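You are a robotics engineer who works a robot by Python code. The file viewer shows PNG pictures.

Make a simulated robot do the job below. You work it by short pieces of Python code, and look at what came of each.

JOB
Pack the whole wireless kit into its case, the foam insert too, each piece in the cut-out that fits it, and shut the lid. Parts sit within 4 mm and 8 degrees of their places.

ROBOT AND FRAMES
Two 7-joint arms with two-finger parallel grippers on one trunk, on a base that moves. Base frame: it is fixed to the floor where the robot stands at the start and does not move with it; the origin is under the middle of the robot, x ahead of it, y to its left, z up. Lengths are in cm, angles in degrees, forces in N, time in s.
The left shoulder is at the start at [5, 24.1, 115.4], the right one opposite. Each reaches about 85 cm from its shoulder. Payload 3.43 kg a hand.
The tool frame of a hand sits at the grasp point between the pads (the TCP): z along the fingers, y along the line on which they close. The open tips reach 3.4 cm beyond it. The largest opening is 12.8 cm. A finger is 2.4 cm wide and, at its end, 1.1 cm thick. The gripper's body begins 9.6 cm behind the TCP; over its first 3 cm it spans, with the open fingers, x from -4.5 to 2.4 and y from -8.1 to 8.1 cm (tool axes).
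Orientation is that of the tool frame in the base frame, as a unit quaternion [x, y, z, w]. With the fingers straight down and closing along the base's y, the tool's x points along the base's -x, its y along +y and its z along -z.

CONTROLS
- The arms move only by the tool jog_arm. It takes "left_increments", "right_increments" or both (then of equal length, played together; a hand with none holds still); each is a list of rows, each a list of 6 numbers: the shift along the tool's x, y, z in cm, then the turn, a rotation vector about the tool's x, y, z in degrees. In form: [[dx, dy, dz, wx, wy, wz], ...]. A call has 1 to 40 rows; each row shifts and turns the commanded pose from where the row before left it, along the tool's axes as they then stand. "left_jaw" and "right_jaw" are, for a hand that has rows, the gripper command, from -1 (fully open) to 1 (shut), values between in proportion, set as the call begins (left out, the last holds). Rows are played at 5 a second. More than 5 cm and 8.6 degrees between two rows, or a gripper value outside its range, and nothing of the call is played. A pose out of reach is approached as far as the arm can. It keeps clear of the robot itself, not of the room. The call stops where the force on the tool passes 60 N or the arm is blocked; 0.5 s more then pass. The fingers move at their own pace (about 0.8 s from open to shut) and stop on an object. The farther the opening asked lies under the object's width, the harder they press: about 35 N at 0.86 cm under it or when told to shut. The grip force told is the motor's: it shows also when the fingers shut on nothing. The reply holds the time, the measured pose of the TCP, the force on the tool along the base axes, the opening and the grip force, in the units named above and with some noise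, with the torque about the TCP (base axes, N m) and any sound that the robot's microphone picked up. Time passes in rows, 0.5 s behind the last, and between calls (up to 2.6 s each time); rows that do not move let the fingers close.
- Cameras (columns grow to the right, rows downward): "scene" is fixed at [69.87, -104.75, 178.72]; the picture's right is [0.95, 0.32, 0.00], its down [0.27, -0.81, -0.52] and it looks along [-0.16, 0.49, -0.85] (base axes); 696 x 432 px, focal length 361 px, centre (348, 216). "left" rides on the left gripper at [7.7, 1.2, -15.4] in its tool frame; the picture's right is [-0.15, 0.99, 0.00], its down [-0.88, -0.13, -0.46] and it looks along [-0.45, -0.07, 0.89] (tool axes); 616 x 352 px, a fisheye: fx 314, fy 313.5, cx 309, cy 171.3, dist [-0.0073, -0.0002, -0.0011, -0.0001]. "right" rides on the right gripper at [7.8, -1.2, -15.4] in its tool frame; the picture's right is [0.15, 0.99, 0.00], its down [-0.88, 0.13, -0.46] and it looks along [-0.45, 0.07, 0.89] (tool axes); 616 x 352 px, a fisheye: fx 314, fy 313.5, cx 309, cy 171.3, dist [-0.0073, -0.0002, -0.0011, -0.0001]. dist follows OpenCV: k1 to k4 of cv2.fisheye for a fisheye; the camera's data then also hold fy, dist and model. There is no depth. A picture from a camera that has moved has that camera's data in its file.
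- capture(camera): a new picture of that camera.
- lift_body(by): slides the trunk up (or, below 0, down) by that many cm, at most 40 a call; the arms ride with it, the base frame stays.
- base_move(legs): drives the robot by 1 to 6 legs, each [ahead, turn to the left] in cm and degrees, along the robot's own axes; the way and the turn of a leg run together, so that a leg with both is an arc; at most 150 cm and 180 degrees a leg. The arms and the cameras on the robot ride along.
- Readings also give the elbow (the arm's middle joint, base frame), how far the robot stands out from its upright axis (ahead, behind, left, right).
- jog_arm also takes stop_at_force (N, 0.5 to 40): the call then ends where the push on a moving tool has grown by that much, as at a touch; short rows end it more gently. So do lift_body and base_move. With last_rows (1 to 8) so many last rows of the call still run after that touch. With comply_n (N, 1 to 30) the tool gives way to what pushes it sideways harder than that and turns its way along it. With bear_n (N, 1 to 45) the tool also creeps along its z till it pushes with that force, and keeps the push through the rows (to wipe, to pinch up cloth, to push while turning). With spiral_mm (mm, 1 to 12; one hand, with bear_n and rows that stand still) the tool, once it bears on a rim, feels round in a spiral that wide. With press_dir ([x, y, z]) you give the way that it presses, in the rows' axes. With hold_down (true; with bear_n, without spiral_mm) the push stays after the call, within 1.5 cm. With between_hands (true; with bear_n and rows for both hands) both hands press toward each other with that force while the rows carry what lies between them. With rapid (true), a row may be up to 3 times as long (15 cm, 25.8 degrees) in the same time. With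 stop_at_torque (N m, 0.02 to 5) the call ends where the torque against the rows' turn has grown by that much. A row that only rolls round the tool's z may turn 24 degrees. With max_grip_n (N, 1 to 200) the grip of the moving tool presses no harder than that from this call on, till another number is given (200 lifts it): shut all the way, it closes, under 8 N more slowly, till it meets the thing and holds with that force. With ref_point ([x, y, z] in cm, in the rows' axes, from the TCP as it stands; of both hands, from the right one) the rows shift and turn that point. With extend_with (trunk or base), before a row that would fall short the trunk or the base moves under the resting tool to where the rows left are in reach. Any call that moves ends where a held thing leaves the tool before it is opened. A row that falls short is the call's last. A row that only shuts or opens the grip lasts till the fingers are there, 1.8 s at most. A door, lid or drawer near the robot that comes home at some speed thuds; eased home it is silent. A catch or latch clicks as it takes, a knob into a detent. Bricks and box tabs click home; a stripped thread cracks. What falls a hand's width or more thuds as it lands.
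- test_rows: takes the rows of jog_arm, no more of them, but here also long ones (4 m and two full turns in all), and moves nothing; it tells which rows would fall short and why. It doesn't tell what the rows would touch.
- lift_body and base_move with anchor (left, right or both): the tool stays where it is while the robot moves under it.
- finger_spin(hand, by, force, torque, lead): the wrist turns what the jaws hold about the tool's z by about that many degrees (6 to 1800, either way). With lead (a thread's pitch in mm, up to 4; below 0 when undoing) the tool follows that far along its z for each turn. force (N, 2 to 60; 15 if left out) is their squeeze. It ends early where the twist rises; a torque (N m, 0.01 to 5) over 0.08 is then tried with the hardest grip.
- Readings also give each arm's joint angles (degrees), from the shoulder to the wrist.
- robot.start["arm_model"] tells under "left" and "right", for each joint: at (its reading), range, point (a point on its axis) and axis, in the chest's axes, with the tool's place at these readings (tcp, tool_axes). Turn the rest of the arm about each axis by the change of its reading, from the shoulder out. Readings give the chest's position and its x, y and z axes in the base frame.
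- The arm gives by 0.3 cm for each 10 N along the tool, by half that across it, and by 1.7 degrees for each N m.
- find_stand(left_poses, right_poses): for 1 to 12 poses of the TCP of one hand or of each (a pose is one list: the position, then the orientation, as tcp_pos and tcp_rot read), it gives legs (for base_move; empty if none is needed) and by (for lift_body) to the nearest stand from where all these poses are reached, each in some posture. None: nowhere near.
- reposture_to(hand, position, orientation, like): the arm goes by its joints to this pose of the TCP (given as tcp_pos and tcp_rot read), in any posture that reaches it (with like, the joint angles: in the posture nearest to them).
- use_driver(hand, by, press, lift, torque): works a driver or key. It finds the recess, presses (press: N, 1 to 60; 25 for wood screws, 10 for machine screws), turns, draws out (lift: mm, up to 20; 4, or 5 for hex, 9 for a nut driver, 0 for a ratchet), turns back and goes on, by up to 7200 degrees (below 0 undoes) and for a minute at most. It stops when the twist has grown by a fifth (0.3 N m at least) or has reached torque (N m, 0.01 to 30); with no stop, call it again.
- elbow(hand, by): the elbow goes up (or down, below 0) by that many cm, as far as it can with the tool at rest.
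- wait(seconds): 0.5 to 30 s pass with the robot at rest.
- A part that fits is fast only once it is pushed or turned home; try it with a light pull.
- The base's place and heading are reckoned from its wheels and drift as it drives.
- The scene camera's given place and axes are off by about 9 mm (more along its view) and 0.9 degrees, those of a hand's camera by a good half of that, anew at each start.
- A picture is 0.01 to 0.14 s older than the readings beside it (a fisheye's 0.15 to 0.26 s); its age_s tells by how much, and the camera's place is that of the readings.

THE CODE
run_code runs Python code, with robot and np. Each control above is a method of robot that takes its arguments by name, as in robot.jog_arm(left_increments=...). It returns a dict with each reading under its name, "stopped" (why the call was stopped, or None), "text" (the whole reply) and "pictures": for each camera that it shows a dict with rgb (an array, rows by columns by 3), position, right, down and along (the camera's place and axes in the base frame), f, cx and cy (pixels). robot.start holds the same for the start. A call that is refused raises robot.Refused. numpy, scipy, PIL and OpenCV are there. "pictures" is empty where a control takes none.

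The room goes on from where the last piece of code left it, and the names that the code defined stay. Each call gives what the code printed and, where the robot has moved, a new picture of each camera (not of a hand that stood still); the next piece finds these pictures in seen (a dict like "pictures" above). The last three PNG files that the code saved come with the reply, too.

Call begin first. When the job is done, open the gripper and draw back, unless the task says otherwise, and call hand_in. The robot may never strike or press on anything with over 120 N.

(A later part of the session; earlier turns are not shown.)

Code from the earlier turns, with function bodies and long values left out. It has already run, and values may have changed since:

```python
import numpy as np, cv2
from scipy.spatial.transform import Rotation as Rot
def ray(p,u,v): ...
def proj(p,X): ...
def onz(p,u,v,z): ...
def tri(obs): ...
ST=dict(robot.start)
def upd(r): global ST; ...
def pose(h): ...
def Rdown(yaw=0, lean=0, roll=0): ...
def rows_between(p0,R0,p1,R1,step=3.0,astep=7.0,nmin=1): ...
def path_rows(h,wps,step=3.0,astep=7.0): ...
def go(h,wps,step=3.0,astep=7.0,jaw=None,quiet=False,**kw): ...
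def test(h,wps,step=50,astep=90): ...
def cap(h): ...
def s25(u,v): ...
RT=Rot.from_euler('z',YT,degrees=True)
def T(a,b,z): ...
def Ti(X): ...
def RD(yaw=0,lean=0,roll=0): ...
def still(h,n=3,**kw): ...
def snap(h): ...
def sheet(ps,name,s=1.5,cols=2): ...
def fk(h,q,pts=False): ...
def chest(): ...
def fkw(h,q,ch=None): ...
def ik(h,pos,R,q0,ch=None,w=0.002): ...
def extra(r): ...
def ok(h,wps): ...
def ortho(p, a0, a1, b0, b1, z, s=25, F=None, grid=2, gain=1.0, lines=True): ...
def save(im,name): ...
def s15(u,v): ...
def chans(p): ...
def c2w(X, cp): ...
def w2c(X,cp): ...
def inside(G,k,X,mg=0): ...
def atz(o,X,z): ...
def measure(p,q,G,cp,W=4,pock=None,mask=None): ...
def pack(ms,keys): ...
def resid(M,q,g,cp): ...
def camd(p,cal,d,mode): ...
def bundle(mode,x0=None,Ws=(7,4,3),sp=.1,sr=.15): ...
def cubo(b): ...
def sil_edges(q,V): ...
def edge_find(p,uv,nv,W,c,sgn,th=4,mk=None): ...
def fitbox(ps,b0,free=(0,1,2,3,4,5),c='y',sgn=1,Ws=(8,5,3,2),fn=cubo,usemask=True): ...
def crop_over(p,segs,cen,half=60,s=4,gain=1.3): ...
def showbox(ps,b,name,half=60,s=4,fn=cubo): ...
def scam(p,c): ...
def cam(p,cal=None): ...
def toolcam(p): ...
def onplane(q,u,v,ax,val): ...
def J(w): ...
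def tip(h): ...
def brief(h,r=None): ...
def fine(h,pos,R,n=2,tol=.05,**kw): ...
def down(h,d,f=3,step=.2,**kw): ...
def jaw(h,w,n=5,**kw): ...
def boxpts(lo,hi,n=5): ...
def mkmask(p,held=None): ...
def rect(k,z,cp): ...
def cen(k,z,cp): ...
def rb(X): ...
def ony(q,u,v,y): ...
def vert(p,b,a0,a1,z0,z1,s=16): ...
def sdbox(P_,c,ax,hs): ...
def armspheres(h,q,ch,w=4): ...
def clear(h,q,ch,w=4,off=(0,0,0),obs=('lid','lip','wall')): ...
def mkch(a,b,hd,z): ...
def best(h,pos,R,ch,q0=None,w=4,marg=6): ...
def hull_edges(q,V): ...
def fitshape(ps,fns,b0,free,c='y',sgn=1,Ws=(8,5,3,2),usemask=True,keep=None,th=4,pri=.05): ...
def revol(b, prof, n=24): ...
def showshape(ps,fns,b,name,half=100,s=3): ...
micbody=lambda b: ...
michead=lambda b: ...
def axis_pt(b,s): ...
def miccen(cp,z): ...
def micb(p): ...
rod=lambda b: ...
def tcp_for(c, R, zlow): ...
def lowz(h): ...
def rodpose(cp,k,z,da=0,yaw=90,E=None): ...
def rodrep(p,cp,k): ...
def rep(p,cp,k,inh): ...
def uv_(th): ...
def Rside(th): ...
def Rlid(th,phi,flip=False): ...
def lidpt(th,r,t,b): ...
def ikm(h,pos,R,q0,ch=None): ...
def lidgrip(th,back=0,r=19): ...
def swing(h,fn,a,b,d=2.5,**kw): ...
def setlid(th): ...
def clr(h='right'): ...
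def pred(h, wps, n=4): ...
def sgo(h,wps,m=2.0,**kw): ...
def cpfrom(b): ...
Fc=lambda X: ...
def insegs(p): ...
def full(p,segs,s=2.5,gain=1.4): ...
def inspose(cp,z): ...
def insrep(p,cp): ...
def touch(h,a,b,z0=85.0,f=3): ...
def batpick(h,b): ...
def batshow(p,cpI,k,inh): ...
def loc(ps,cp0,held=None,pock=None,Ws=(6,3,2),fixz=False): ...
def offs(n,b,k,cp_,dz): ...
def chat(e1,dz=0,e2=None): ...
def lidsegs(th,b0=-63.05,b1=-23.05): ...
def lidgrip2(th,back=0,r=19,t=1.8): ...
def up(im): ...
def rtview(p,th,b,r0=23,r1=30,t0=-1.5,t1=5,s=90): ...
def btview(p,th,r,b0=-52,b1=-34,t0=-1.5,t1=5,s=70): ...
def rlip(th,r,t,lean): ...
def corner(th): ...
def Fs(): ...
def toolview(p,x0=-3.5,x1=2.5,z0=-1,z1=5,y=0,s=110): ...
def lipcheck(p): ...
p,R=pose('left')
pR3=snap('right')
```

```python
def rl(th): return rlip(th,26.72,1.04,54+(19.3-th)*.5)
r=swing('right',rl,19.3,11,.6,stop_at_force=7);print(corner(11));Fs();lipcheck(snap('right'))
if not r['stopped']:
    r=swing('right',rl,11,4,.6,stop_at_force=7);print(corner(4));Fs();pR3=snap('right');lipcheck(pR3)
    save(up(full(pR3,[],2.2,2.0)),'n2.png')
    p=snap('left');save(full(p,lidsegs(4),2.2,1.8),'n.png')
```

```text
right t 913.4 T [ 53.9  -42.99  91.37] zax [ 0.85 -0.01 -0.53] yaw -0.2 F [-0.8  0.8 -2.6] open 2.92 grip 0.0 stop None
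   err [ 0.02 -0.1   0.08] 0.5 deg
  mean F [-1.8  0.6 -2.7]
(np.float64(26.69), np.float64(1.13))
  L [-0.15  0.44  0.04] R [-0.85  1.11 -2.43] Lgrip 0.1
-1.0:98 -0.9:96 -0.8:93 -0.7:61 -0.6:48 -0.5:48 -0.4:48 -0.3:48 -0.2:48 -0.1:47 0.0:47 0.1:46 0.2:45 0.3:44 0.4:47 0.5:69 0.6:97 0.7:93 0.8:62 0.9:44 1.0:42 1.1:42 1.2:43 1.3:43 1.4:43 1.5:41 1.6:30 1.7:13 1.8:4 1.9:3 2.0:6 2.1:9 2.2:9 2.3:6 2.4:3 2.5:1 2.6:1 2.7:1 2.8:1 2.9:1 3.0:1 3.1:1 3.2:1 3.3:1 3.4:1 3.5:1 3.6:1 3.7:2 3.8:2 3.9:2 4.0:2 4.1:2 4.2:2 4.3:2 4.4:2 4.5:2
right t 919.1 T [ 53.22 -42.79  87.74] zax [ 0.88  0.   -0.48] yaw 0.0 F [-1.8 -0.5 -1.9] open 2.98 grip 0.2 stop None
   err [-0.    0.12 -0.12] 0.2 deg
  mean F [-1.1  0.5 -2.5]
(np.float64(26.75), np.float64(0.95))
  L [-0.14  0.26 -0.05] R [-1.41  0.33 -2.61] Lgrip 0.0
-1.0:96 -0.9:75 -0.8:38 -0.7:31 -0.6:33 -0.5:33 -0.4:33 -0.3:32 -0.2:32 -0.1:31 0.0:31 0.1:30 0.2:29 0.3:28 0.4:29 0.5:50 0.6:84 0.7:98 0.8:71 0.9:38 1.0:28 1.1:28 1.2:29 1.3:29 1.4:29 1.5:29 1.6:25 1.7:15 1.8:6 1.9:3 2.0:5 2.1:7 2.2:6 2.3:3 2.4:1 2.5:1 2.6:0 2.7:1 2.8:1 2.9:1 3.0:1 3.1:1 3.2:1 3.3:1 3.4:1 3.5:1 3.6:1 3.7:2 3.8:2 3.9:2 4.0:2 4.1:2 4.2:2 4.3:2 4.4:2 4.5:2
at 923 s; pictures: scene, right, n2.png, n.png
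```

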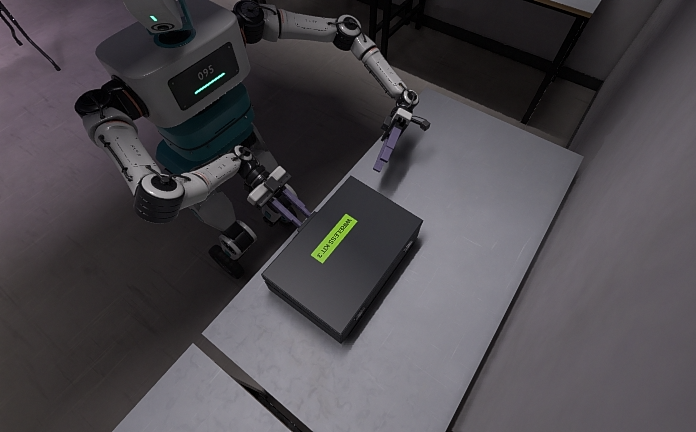

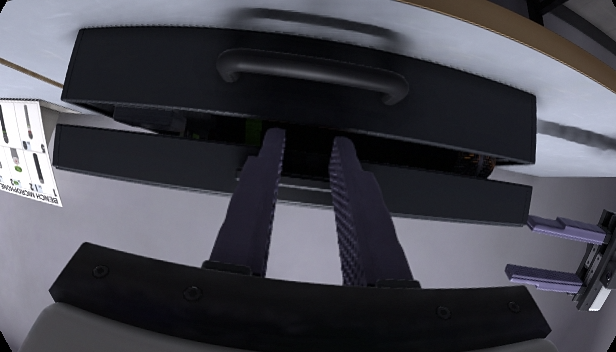

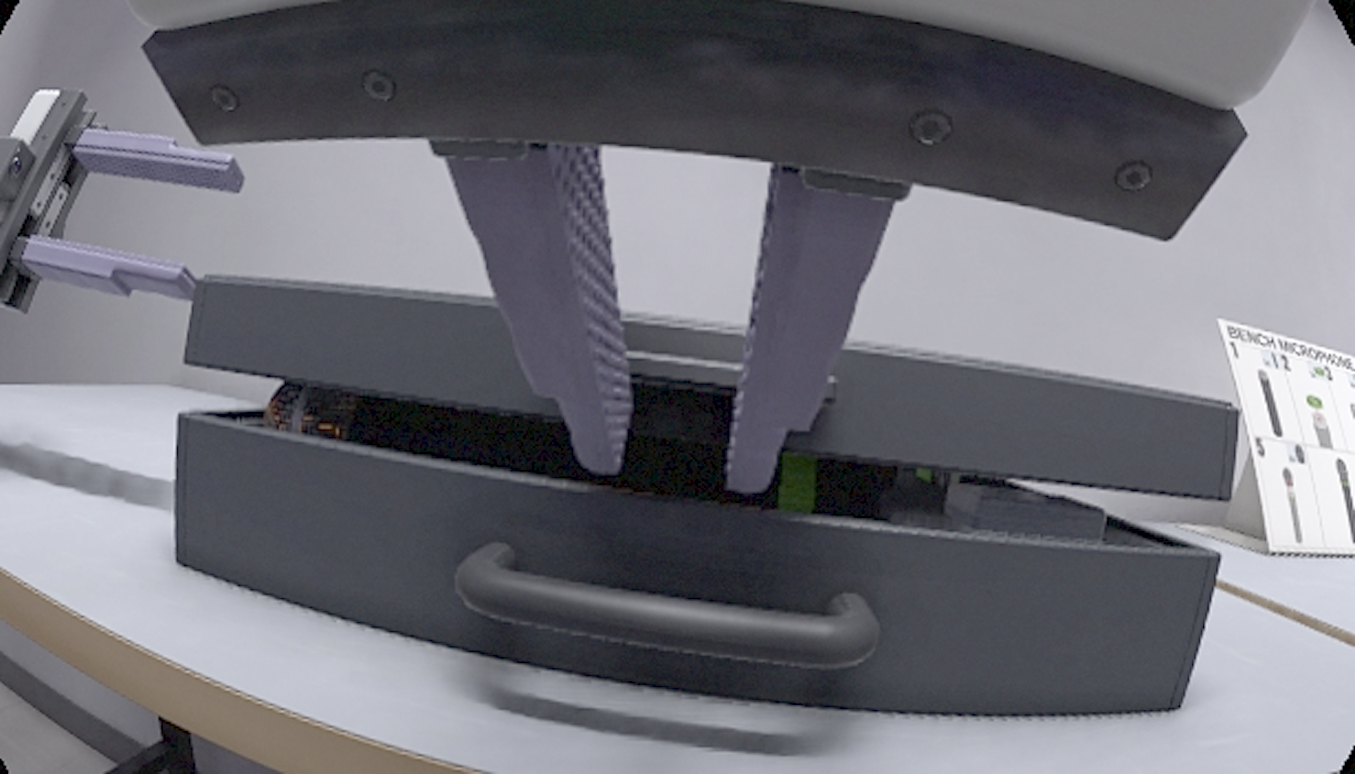

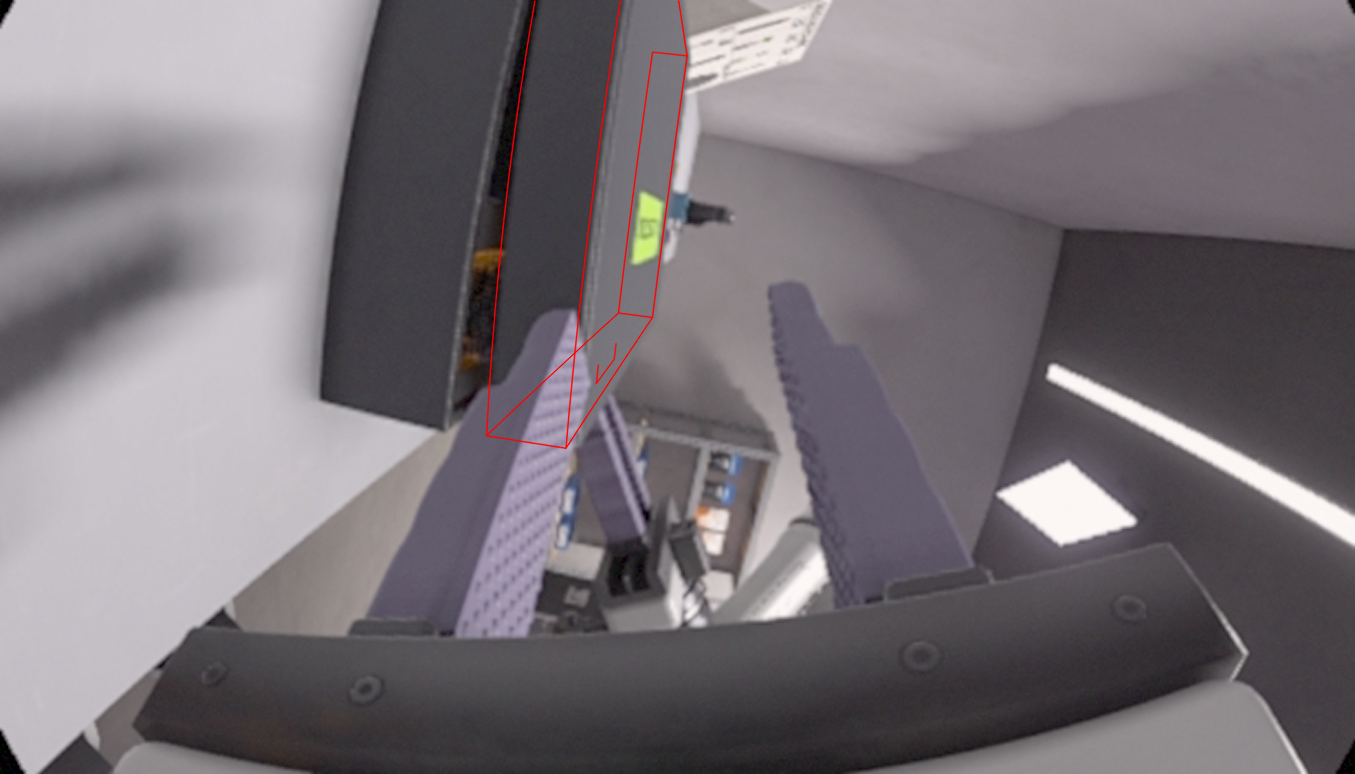

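```python
r=swing('right',rl,4,1,.3,stop_at_force=7);print(corner(1));Fs()
if not r['stopped']:
    r=swing('right',rl,1,-.9,.15,stop_at_force=7);print(corner(0));Fs()
pR3=snap('right');lipcheck(pR3)
save(up(full(pR3,[],2.2,2.0)),'n2.png')
p=snap('left');save(full(p,[],2.2,1.8),'n.png')
```

```text
right t 925.3 T [ 53.08 -43.04  86.51] zax [ 0.89  0.   -0.45] yaw -0.0 F [ 0.2  0.4 -1.3] open 2.99 grip 0.2 stop None
   err [-0.09 -0.12  0.14] 0.1 deg
  mean F [-1.5  1.3 -3.2]
(np.float64(26.78), np.float64(1.13))
  L [-0.14 -0.29 -0.03] R [-0.57  0.25 -2.25] Lgrip 0.1
right t 930.1 T [ 53.19 -42.88  85.4 ] zax [ 0.9  -0.   -0.43] yaw -0.1 F [ 0.5 -0.7 -0.2] open 2.98 grip 0.0 stop None
   err [ 0.1  -0.01 -0.03] 0.3 deg
  mean F [-0.6  0.6  0.2]
(np.float64(26.64), np.float64(0.59))
  L [ 0.2   0.17 -0.18] R [-0.01 -0.12 -0.14] Lgrip 0.2
-1.0:25 -0.9:25 -0.8:25 -0.7:24 -0.6:22 -0.5:22 -0.4:42 -0.3:83 -0.2:97 -0.1:62 0.0:27 0.1:21 0.2:22 0.3:23 0.4:23 0.5:23 0.6:21 0.7:13 0.8:5 0.9:3 1.0:4 1.1:6 1.2:5 1.3:2 1.4:1 1.5:1 1.6:1 1.7:1 1.8:1 1.9:1 2.0:1 2.1:1 2.2:1 2.3:2 2.4:2 2.5:2 2.6:2 2.7:2 2.8:2 2.9:2 3.0:2 3.1:3 3.2:3 3.3:3 3.4:3 3.5:3 3.6:3 3.7:3 3.8:4 3.9:4 4.0:3 4.1:2 4.2:2 4.3:1 4.4:1 4.5:1
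at 934 s; pictures: scene, right, n2.png, n.png
```

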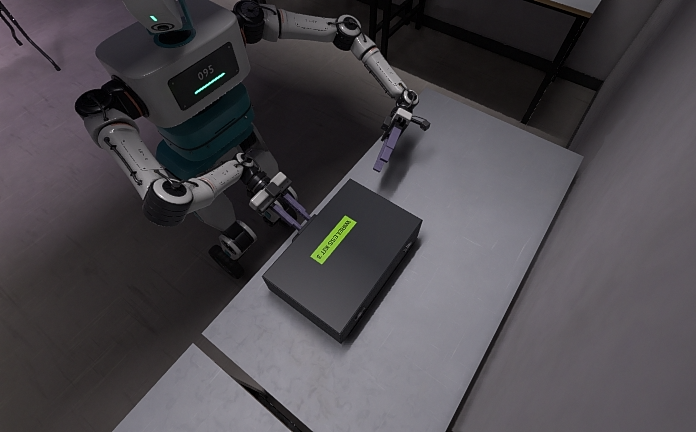

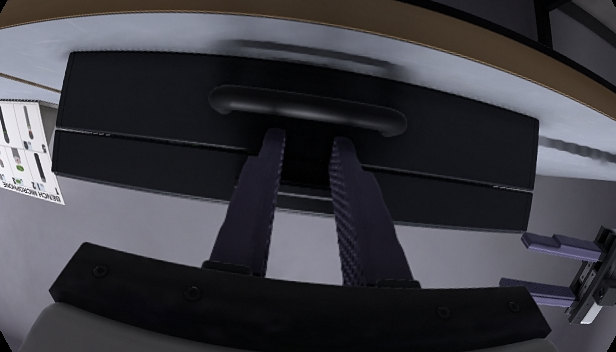

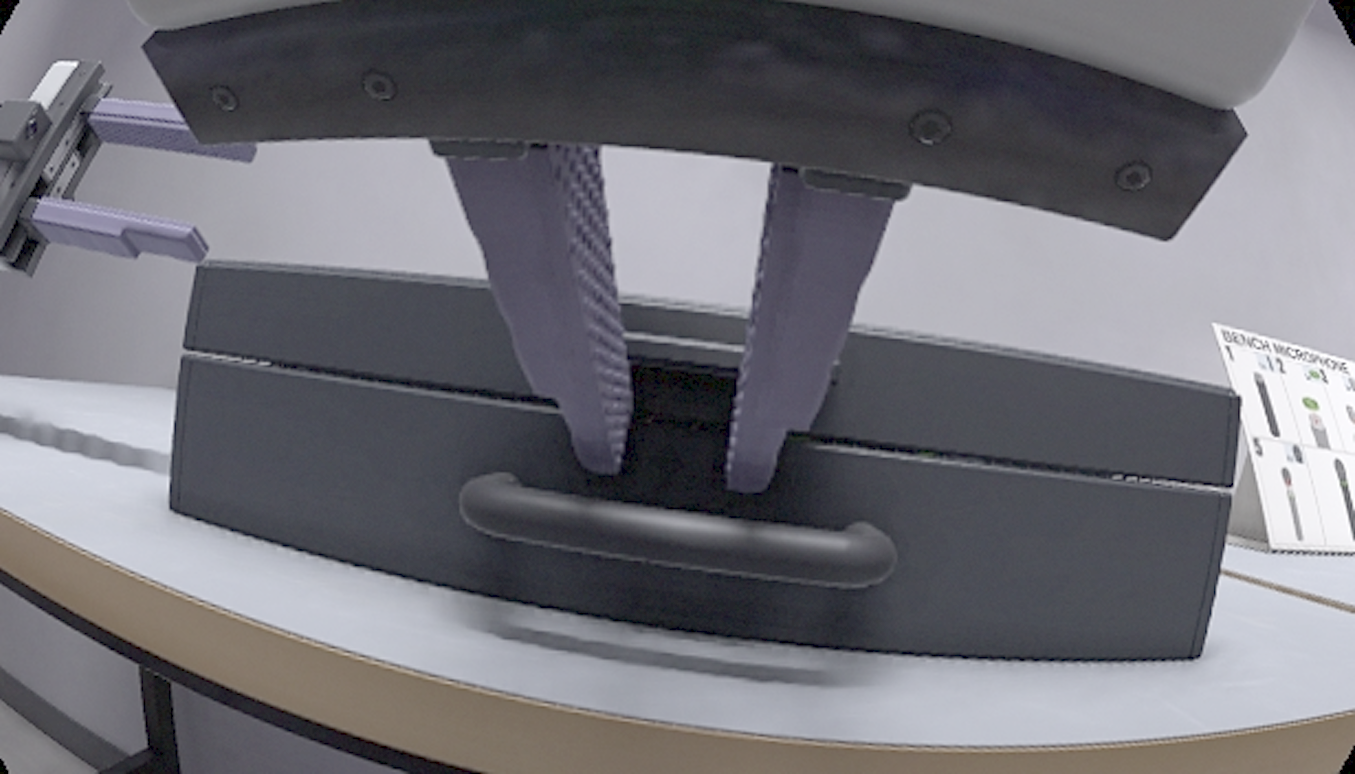

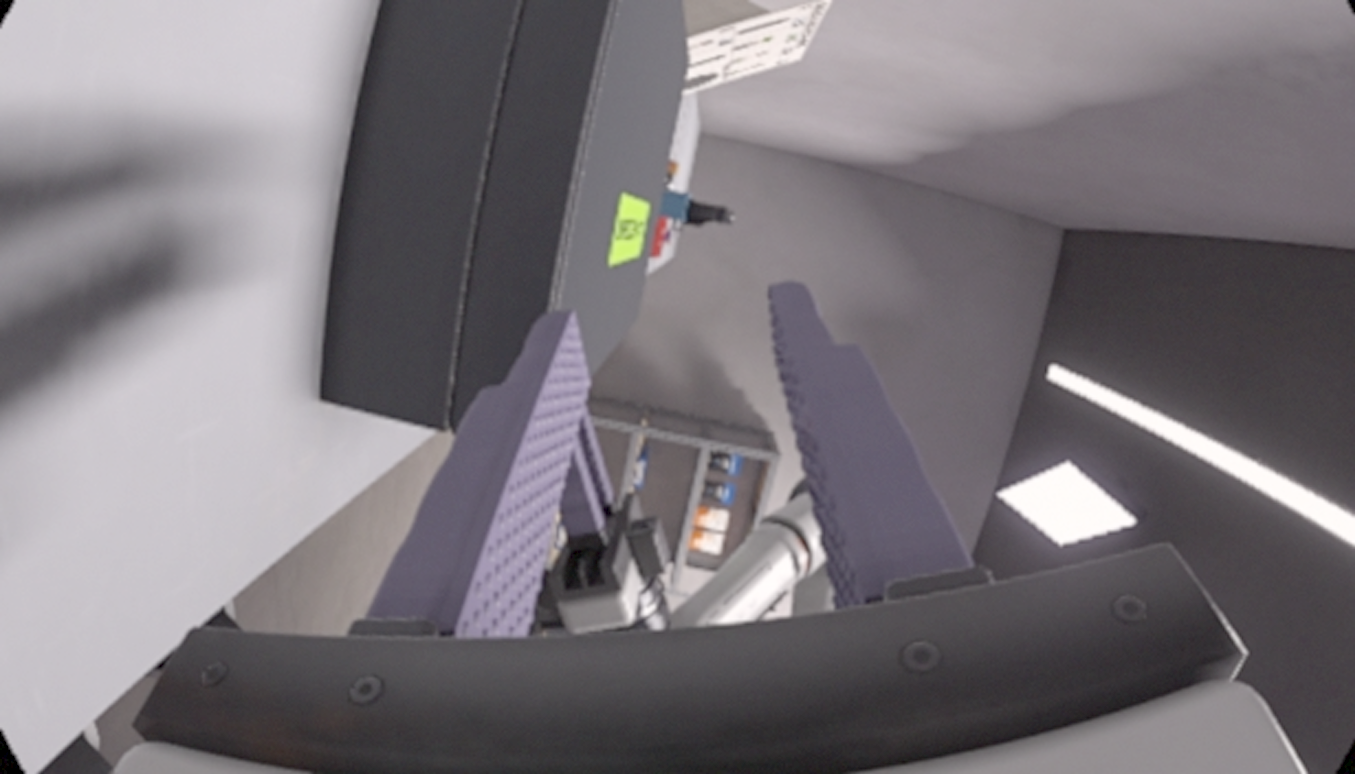

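```python
p,R=pose('right')
go('right',(p+RT.apply([-3.5,0,.3]),R),step=.7,stop_at_force=4)
setlid(0)
w=[(T(51,-43,95),RD(0,45)),(T(56,-43,97),RD(0,25))]
if ok('right',w): go('right',w,step=2,astep=5,stop_at_force=6)
jaw('left',12.8,n=6,max_grip_n=200)
Rv=Rot.from_euler('z',22,degrees=True)*Rlid(90,20,True)
w=[(T(64,-11,96),Rot.from_euler('z',15,degrees=True)*Rlid(50,20,True)),(T(66,-12,94),Rv),(T(66,-12,86.6),Rv)]
print(ok('left',w))
```

```text
right t 935.7 T [ 49.6  -42.81  85.61] zax [ 0.9  -0.   -0.43] yaw -0.0 F [0.3 0.2 0.5] open 2.98 grip 0.0 stop None
   err [-0.05  0.09 -0.08] 0.1 deg
right t 942.0 T [ 56.07 -43.08  96.93] zax [ 0.42 -0.   -0.91] yaw 0.0 F [0.2 0.6 0.5] open 2.98 grip 0.0 stop None
   err [ 0.04 -0.1  -0.07] 0.2 deg
  > left_mean force: [-0.03, 0.07, -0.1]
  > right_mean force: [0.05, 0.03, 0.01]
left t 944.0 T [ 62.98 -14.    93.29] zax [ 0.24 -0.97 -0.09] yaw -90.5 F [-1.  -0.2 -0.2] open 12.77 grip 0.0 stop None
True
at 944 s; pictures: scene, right, left
```

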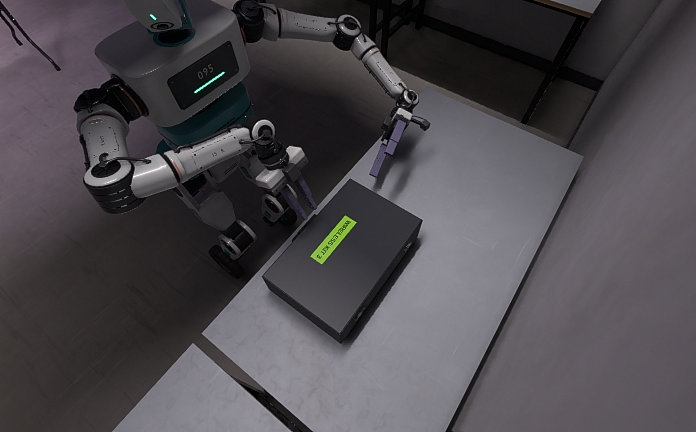

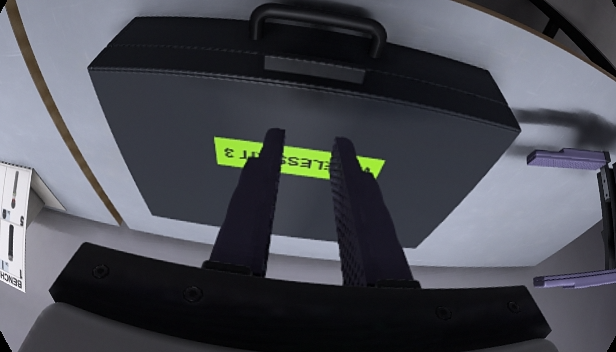

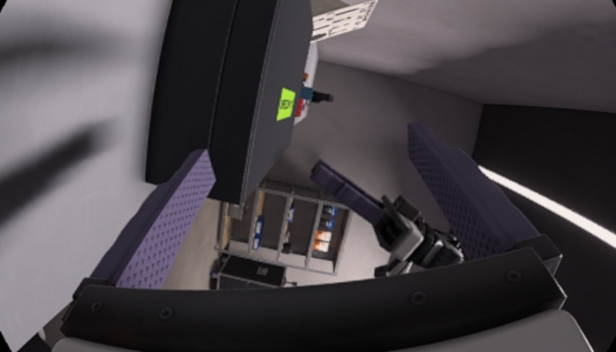

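```python
r=go('left',w,step=2,astep=6,stop_at_force=6)
pL1=snap('left');print(Ti(cam(pL1)['position']) if isinstance(cam(pL1),dict) else '')
save(up(full(pL1,[],2.2,2.0)),'n.png')
def sidev(p):
    q=cam(p);s=44;A_=55+(np.arange(int(30*s))+.5)/s;Z_=89-(np.arange(int(12*s))+.5)/s
    AA,ZZ=np.meshgrid(A_,Z_);uv=proj(q,RT.apply(np.stack([AA.ravel(),np.full(AA.size,-23.0),ZZ.ravel()],1))).reshape(*AA.shape,2).astype(np.float32)
    im=cv2.remap(p['rgb'],uv[...,0],uv[...,1],cv2.INTER_CUBIC);im=np.ascontiguousarray((255*np.clip(im/140.,0,1)**(1/1.5)).astype(np.uint8))
    for a in range(55,85,5):
        for z in (78,84,85,88): cv2.circle(im,(int((a-55)*s),int((89-z)*s)),2,(0,255,255),-1)
    return im
save(sidev(pL1),'n2.png')
```

```text
left t 950.5 T [ 66.02 -12.06  86.66] zax [ 0.35 -0.87 -0.34] yaw -67.9 F [ 0.2 -0.  -0.2] open 12.77 grip 0.1 stop None
   err [ 0.   -0.07  0.06] 0.3 deg
[61.06  3.85 84.34]
at 952 s; pictures: scene, left, n.png, n2.png
```

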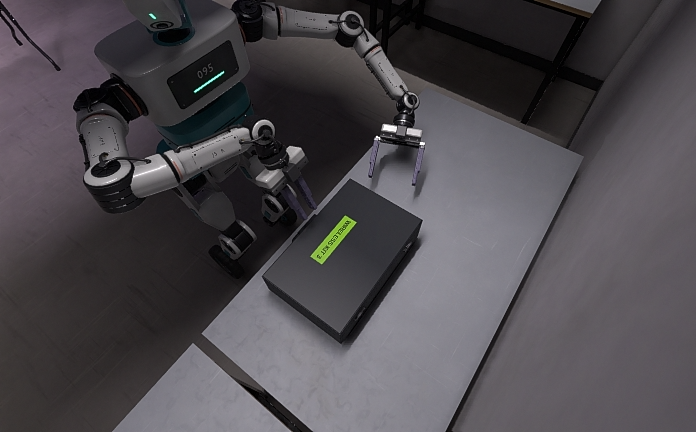

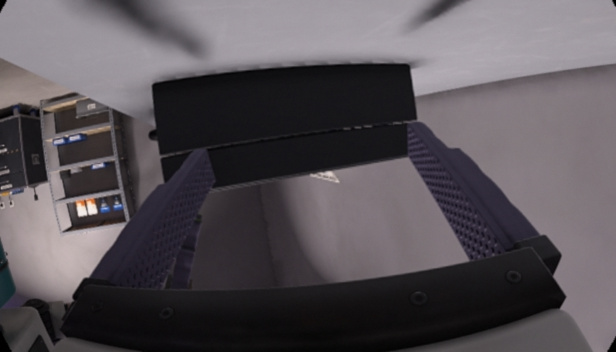

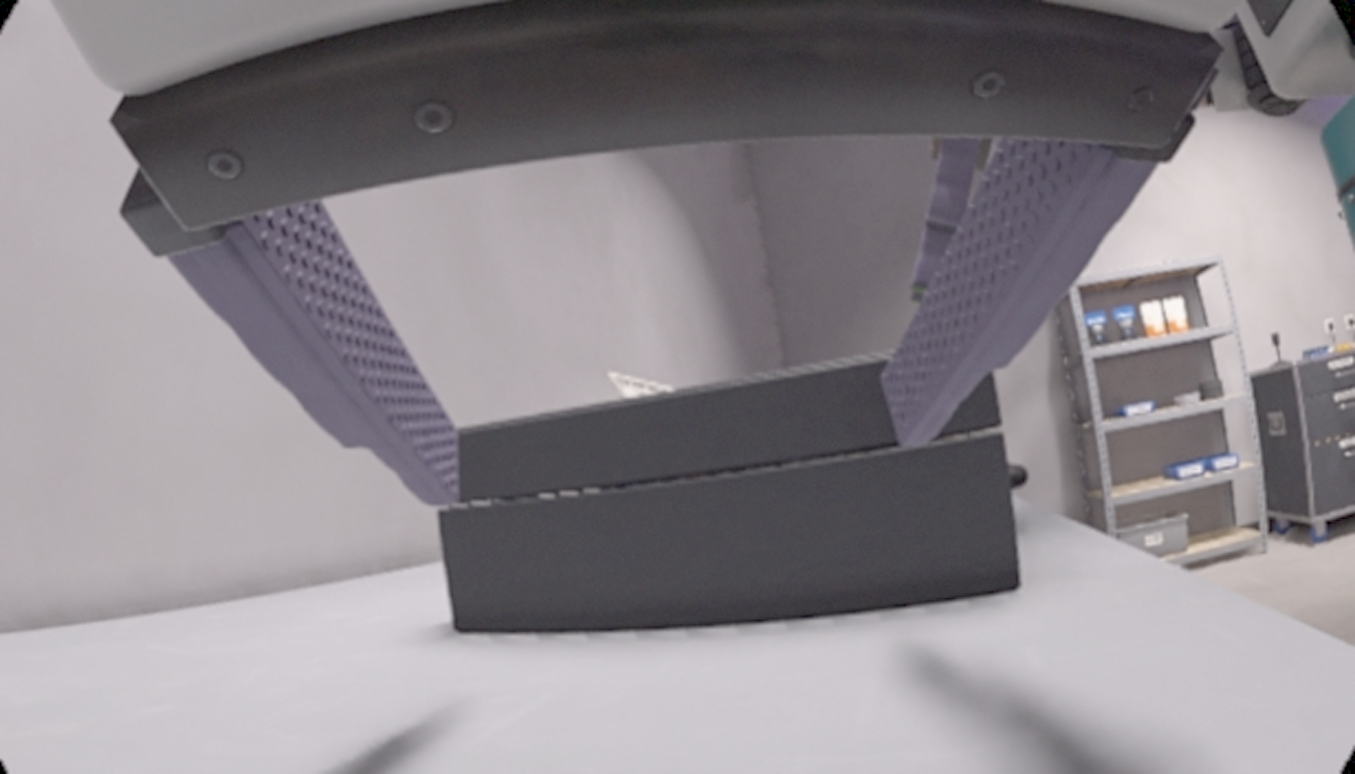

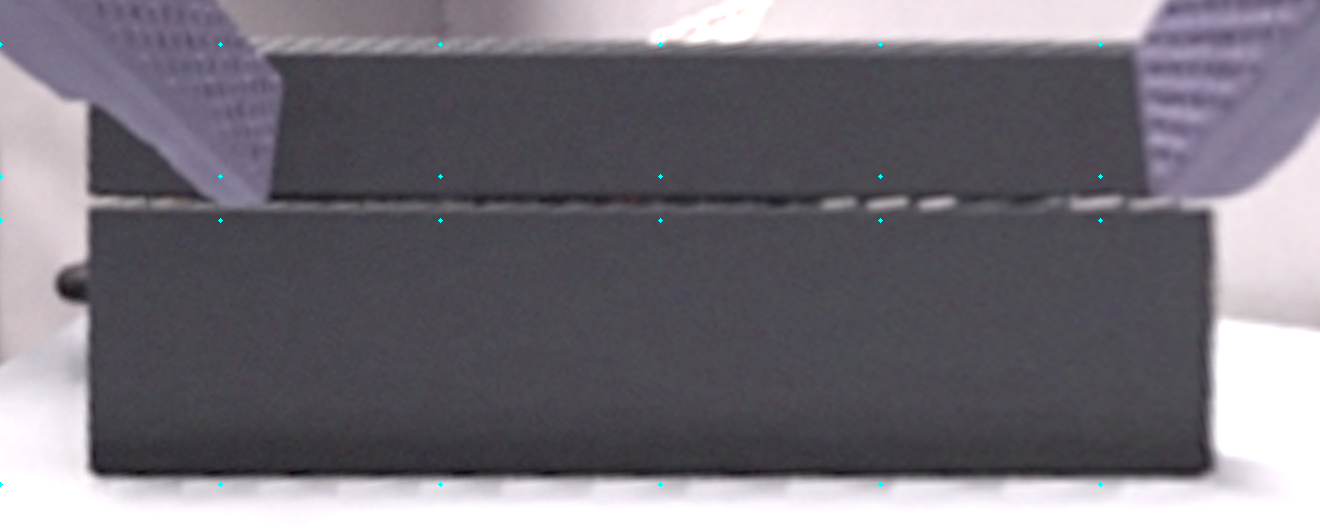

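```python
R=RD(0,10)
go('right',(T(58.6,-43,89.2)-R.apply([0,0,3.4]),R),step=1.5,astep=4,stop_at_force=5)
r=down('right',1.6,f=7,step=.1);print(lowz('right'));Fs()
pL2=snap('left');save(np.vstack([sidev(pL1),sidev(pL2)]),'n2.png')
p,R=pose('right');go('right',(p+[0,0,6],R),step=1.5)
```

```text
right t 954.0 T [ 57.86 -42.81  92.59] zax [ 0.18  0.   -0.98] yaw 0.1 F [ 0.6 -1.1  0.1] open 2.98 grip 0.1 stop None
   err [-0.08  0.22  0.04] 0.1 deg
  > stopped in row 14 (right hand): the force on the tool changed by as much as was asked; the commanded pose now lies on the row's line, as far along as the tool got
right t 957.3 T [ 57.99 -42.85  91.68] zax [ 0.18 -0.   -0.98] yaw 0.1 F [-0.8 -0.   0.1] open 2.98 grip 0.0 stop stopped in row 14 (right hand): the force on the tool changed by as much as was asked; the commanded pose now lies on the row's line, as far along as the tool got
   err [ 0.11 -0.07  0.69] 0.1 deg
88.11958834561862
  L [-0.14  0.23 -0.08] R [-0.42 -0.07  0.26] Lgrip 0.0
right t 960.7 T [ 57.8  -42.77  97.87] zax [ 0.18 -0.   -0.98] yaw 0.1 F [-0.6 -0.4 -0.2] open 2.98 grip 0.0 stop None
   err [-0.17  0.14  0.19] 0.0 deg
at 961 s; pictures: scene, right, n2.png
```

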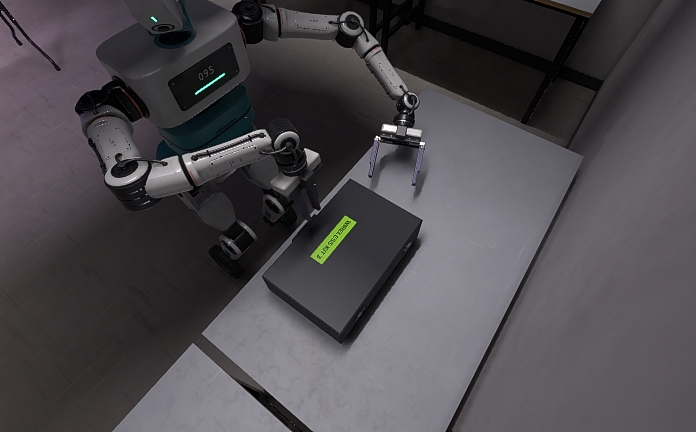

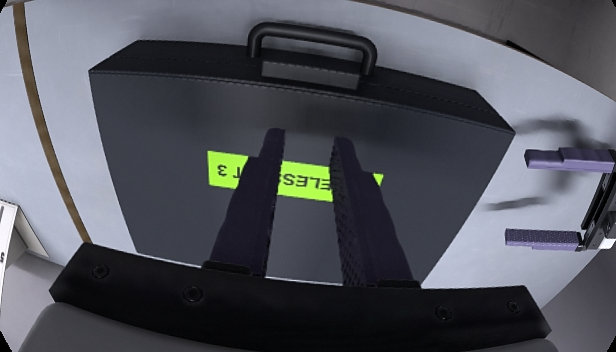

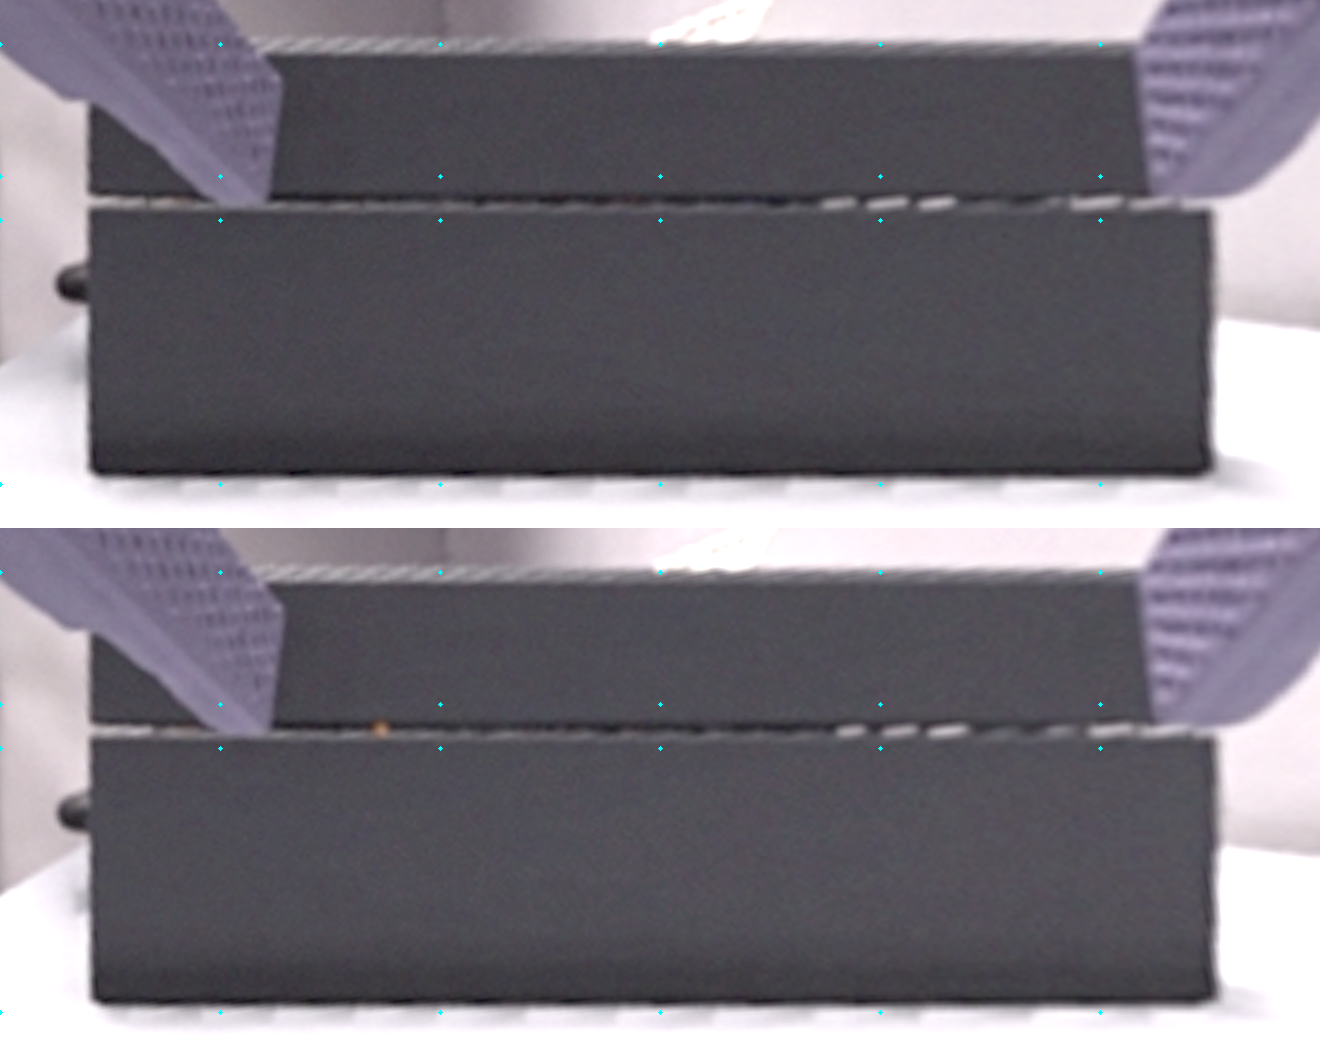

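```python
p,R=pose('left');w=(p+[0,0,17]+RT.apply([-3,3,0]),R)
if ok('left',w): go('left',w,step=2)
jaw('right',12.8,n=5,max_grip_n=200)
p,R=pose('right');w=(p+[0,0,9],R)
if ok('right',w): go('right',w,step=2)
r=upd(robot.base_move(legs=[[-15,0]]));extra(r);print(r['stopped'])
upd(robot.wait(seconds=2));brief('left');brief('right')
sc=cap('scene');save(full(sc,[],2.0),'sc.png')
```

```text
left t 962.9 T [ 63.13  -9.15 103.54] zax [ 0.36 -0.87 -0.34] yaw -67.9 F [ 0.2 -0.7  0.1] open 12.77 grip 0.1 stop None
   err [ 0.06 -0.13 -0.13] 0.2 deg
  > left_mean force: [-0.02, -0.06, 0.05]
  > right_mean force: [0.01, -0.02, -0.3]
right t 965.1 T [ 57.82 -42.76  97.84] zax [ 0.18 -0.   -0.98] yaw 0.1 F [ 0.6 -0.1  0.6] open 12.77 grip 0.1 stop None
right t 966.6 T [ 58.15 -42.98 106.74] zax [ 0.18  0.   -0.98] yaw 0.1 F [-0.2  0.3 -0.2] open 12.77 grip 0.1 stop None
   err [ 0.25 -0.31 -0.1 ] 0.1 deg
None
left t 970.2 T [ 48.53  -8.7  103.52] zax [ 0.35 -0.87 -0.34] yaw -68.2 F [ 1.2  0.2 -0.2] open 12.77 grip 0.0 stop None
right t 970.2 T [ 43.43 -42.62 106.68] zax [ 0.18 -0.   -0.98] yaw -0.3 F [0.8 0.2 0.6] open 12.77 grip 0.1 stop None
at 970 s; pictures: scene, right, left, sc.png
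```

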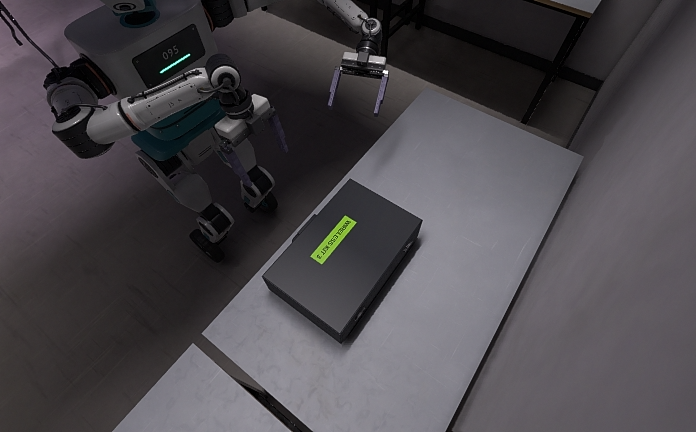

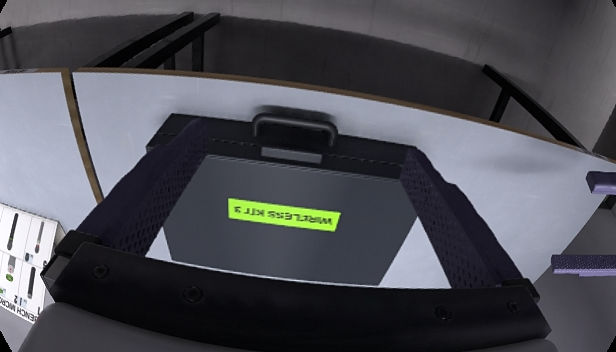

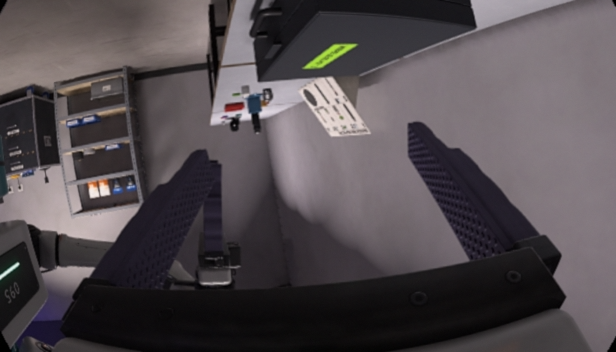

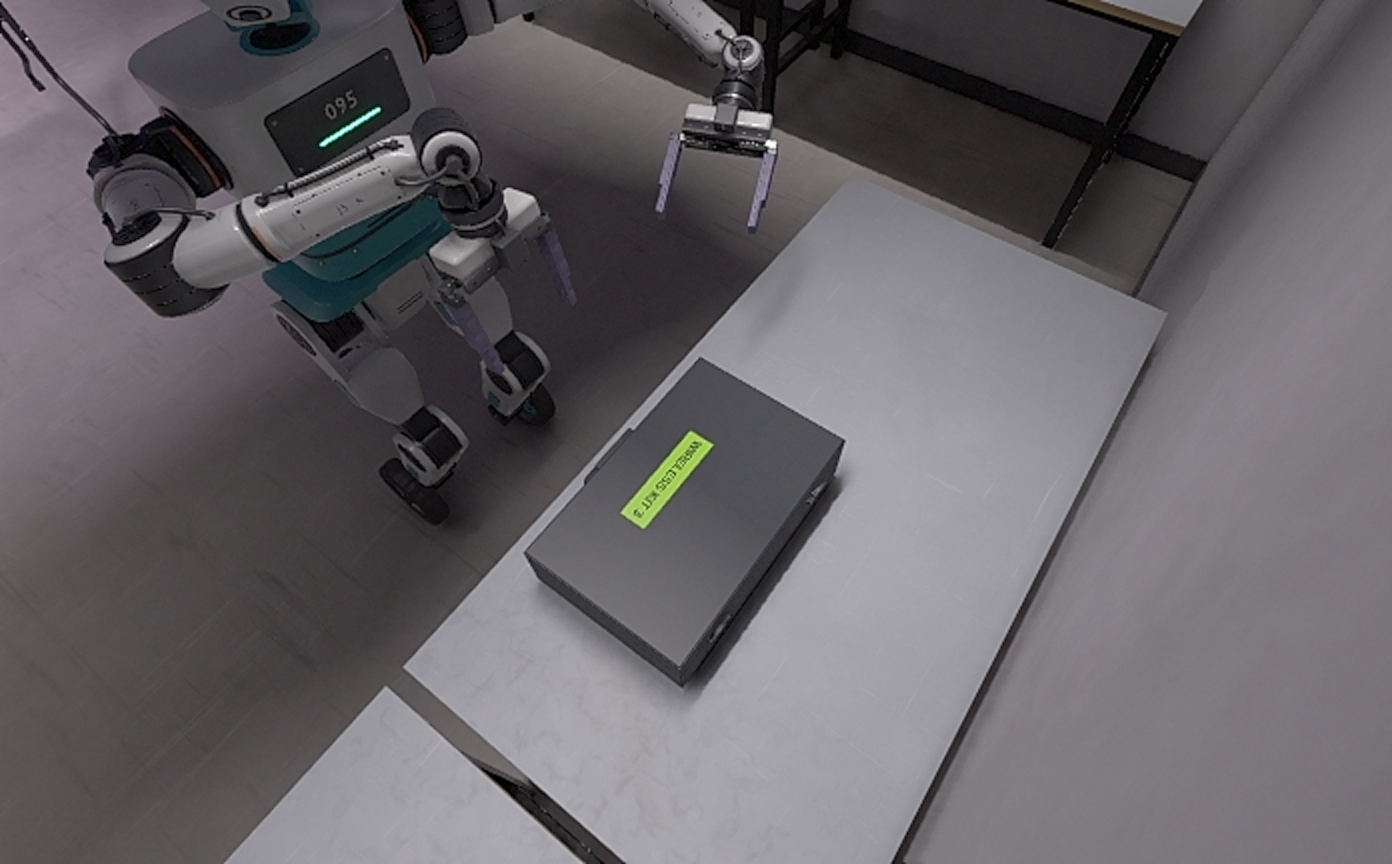

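Request:
hand_in()

```text
Handed in.
```

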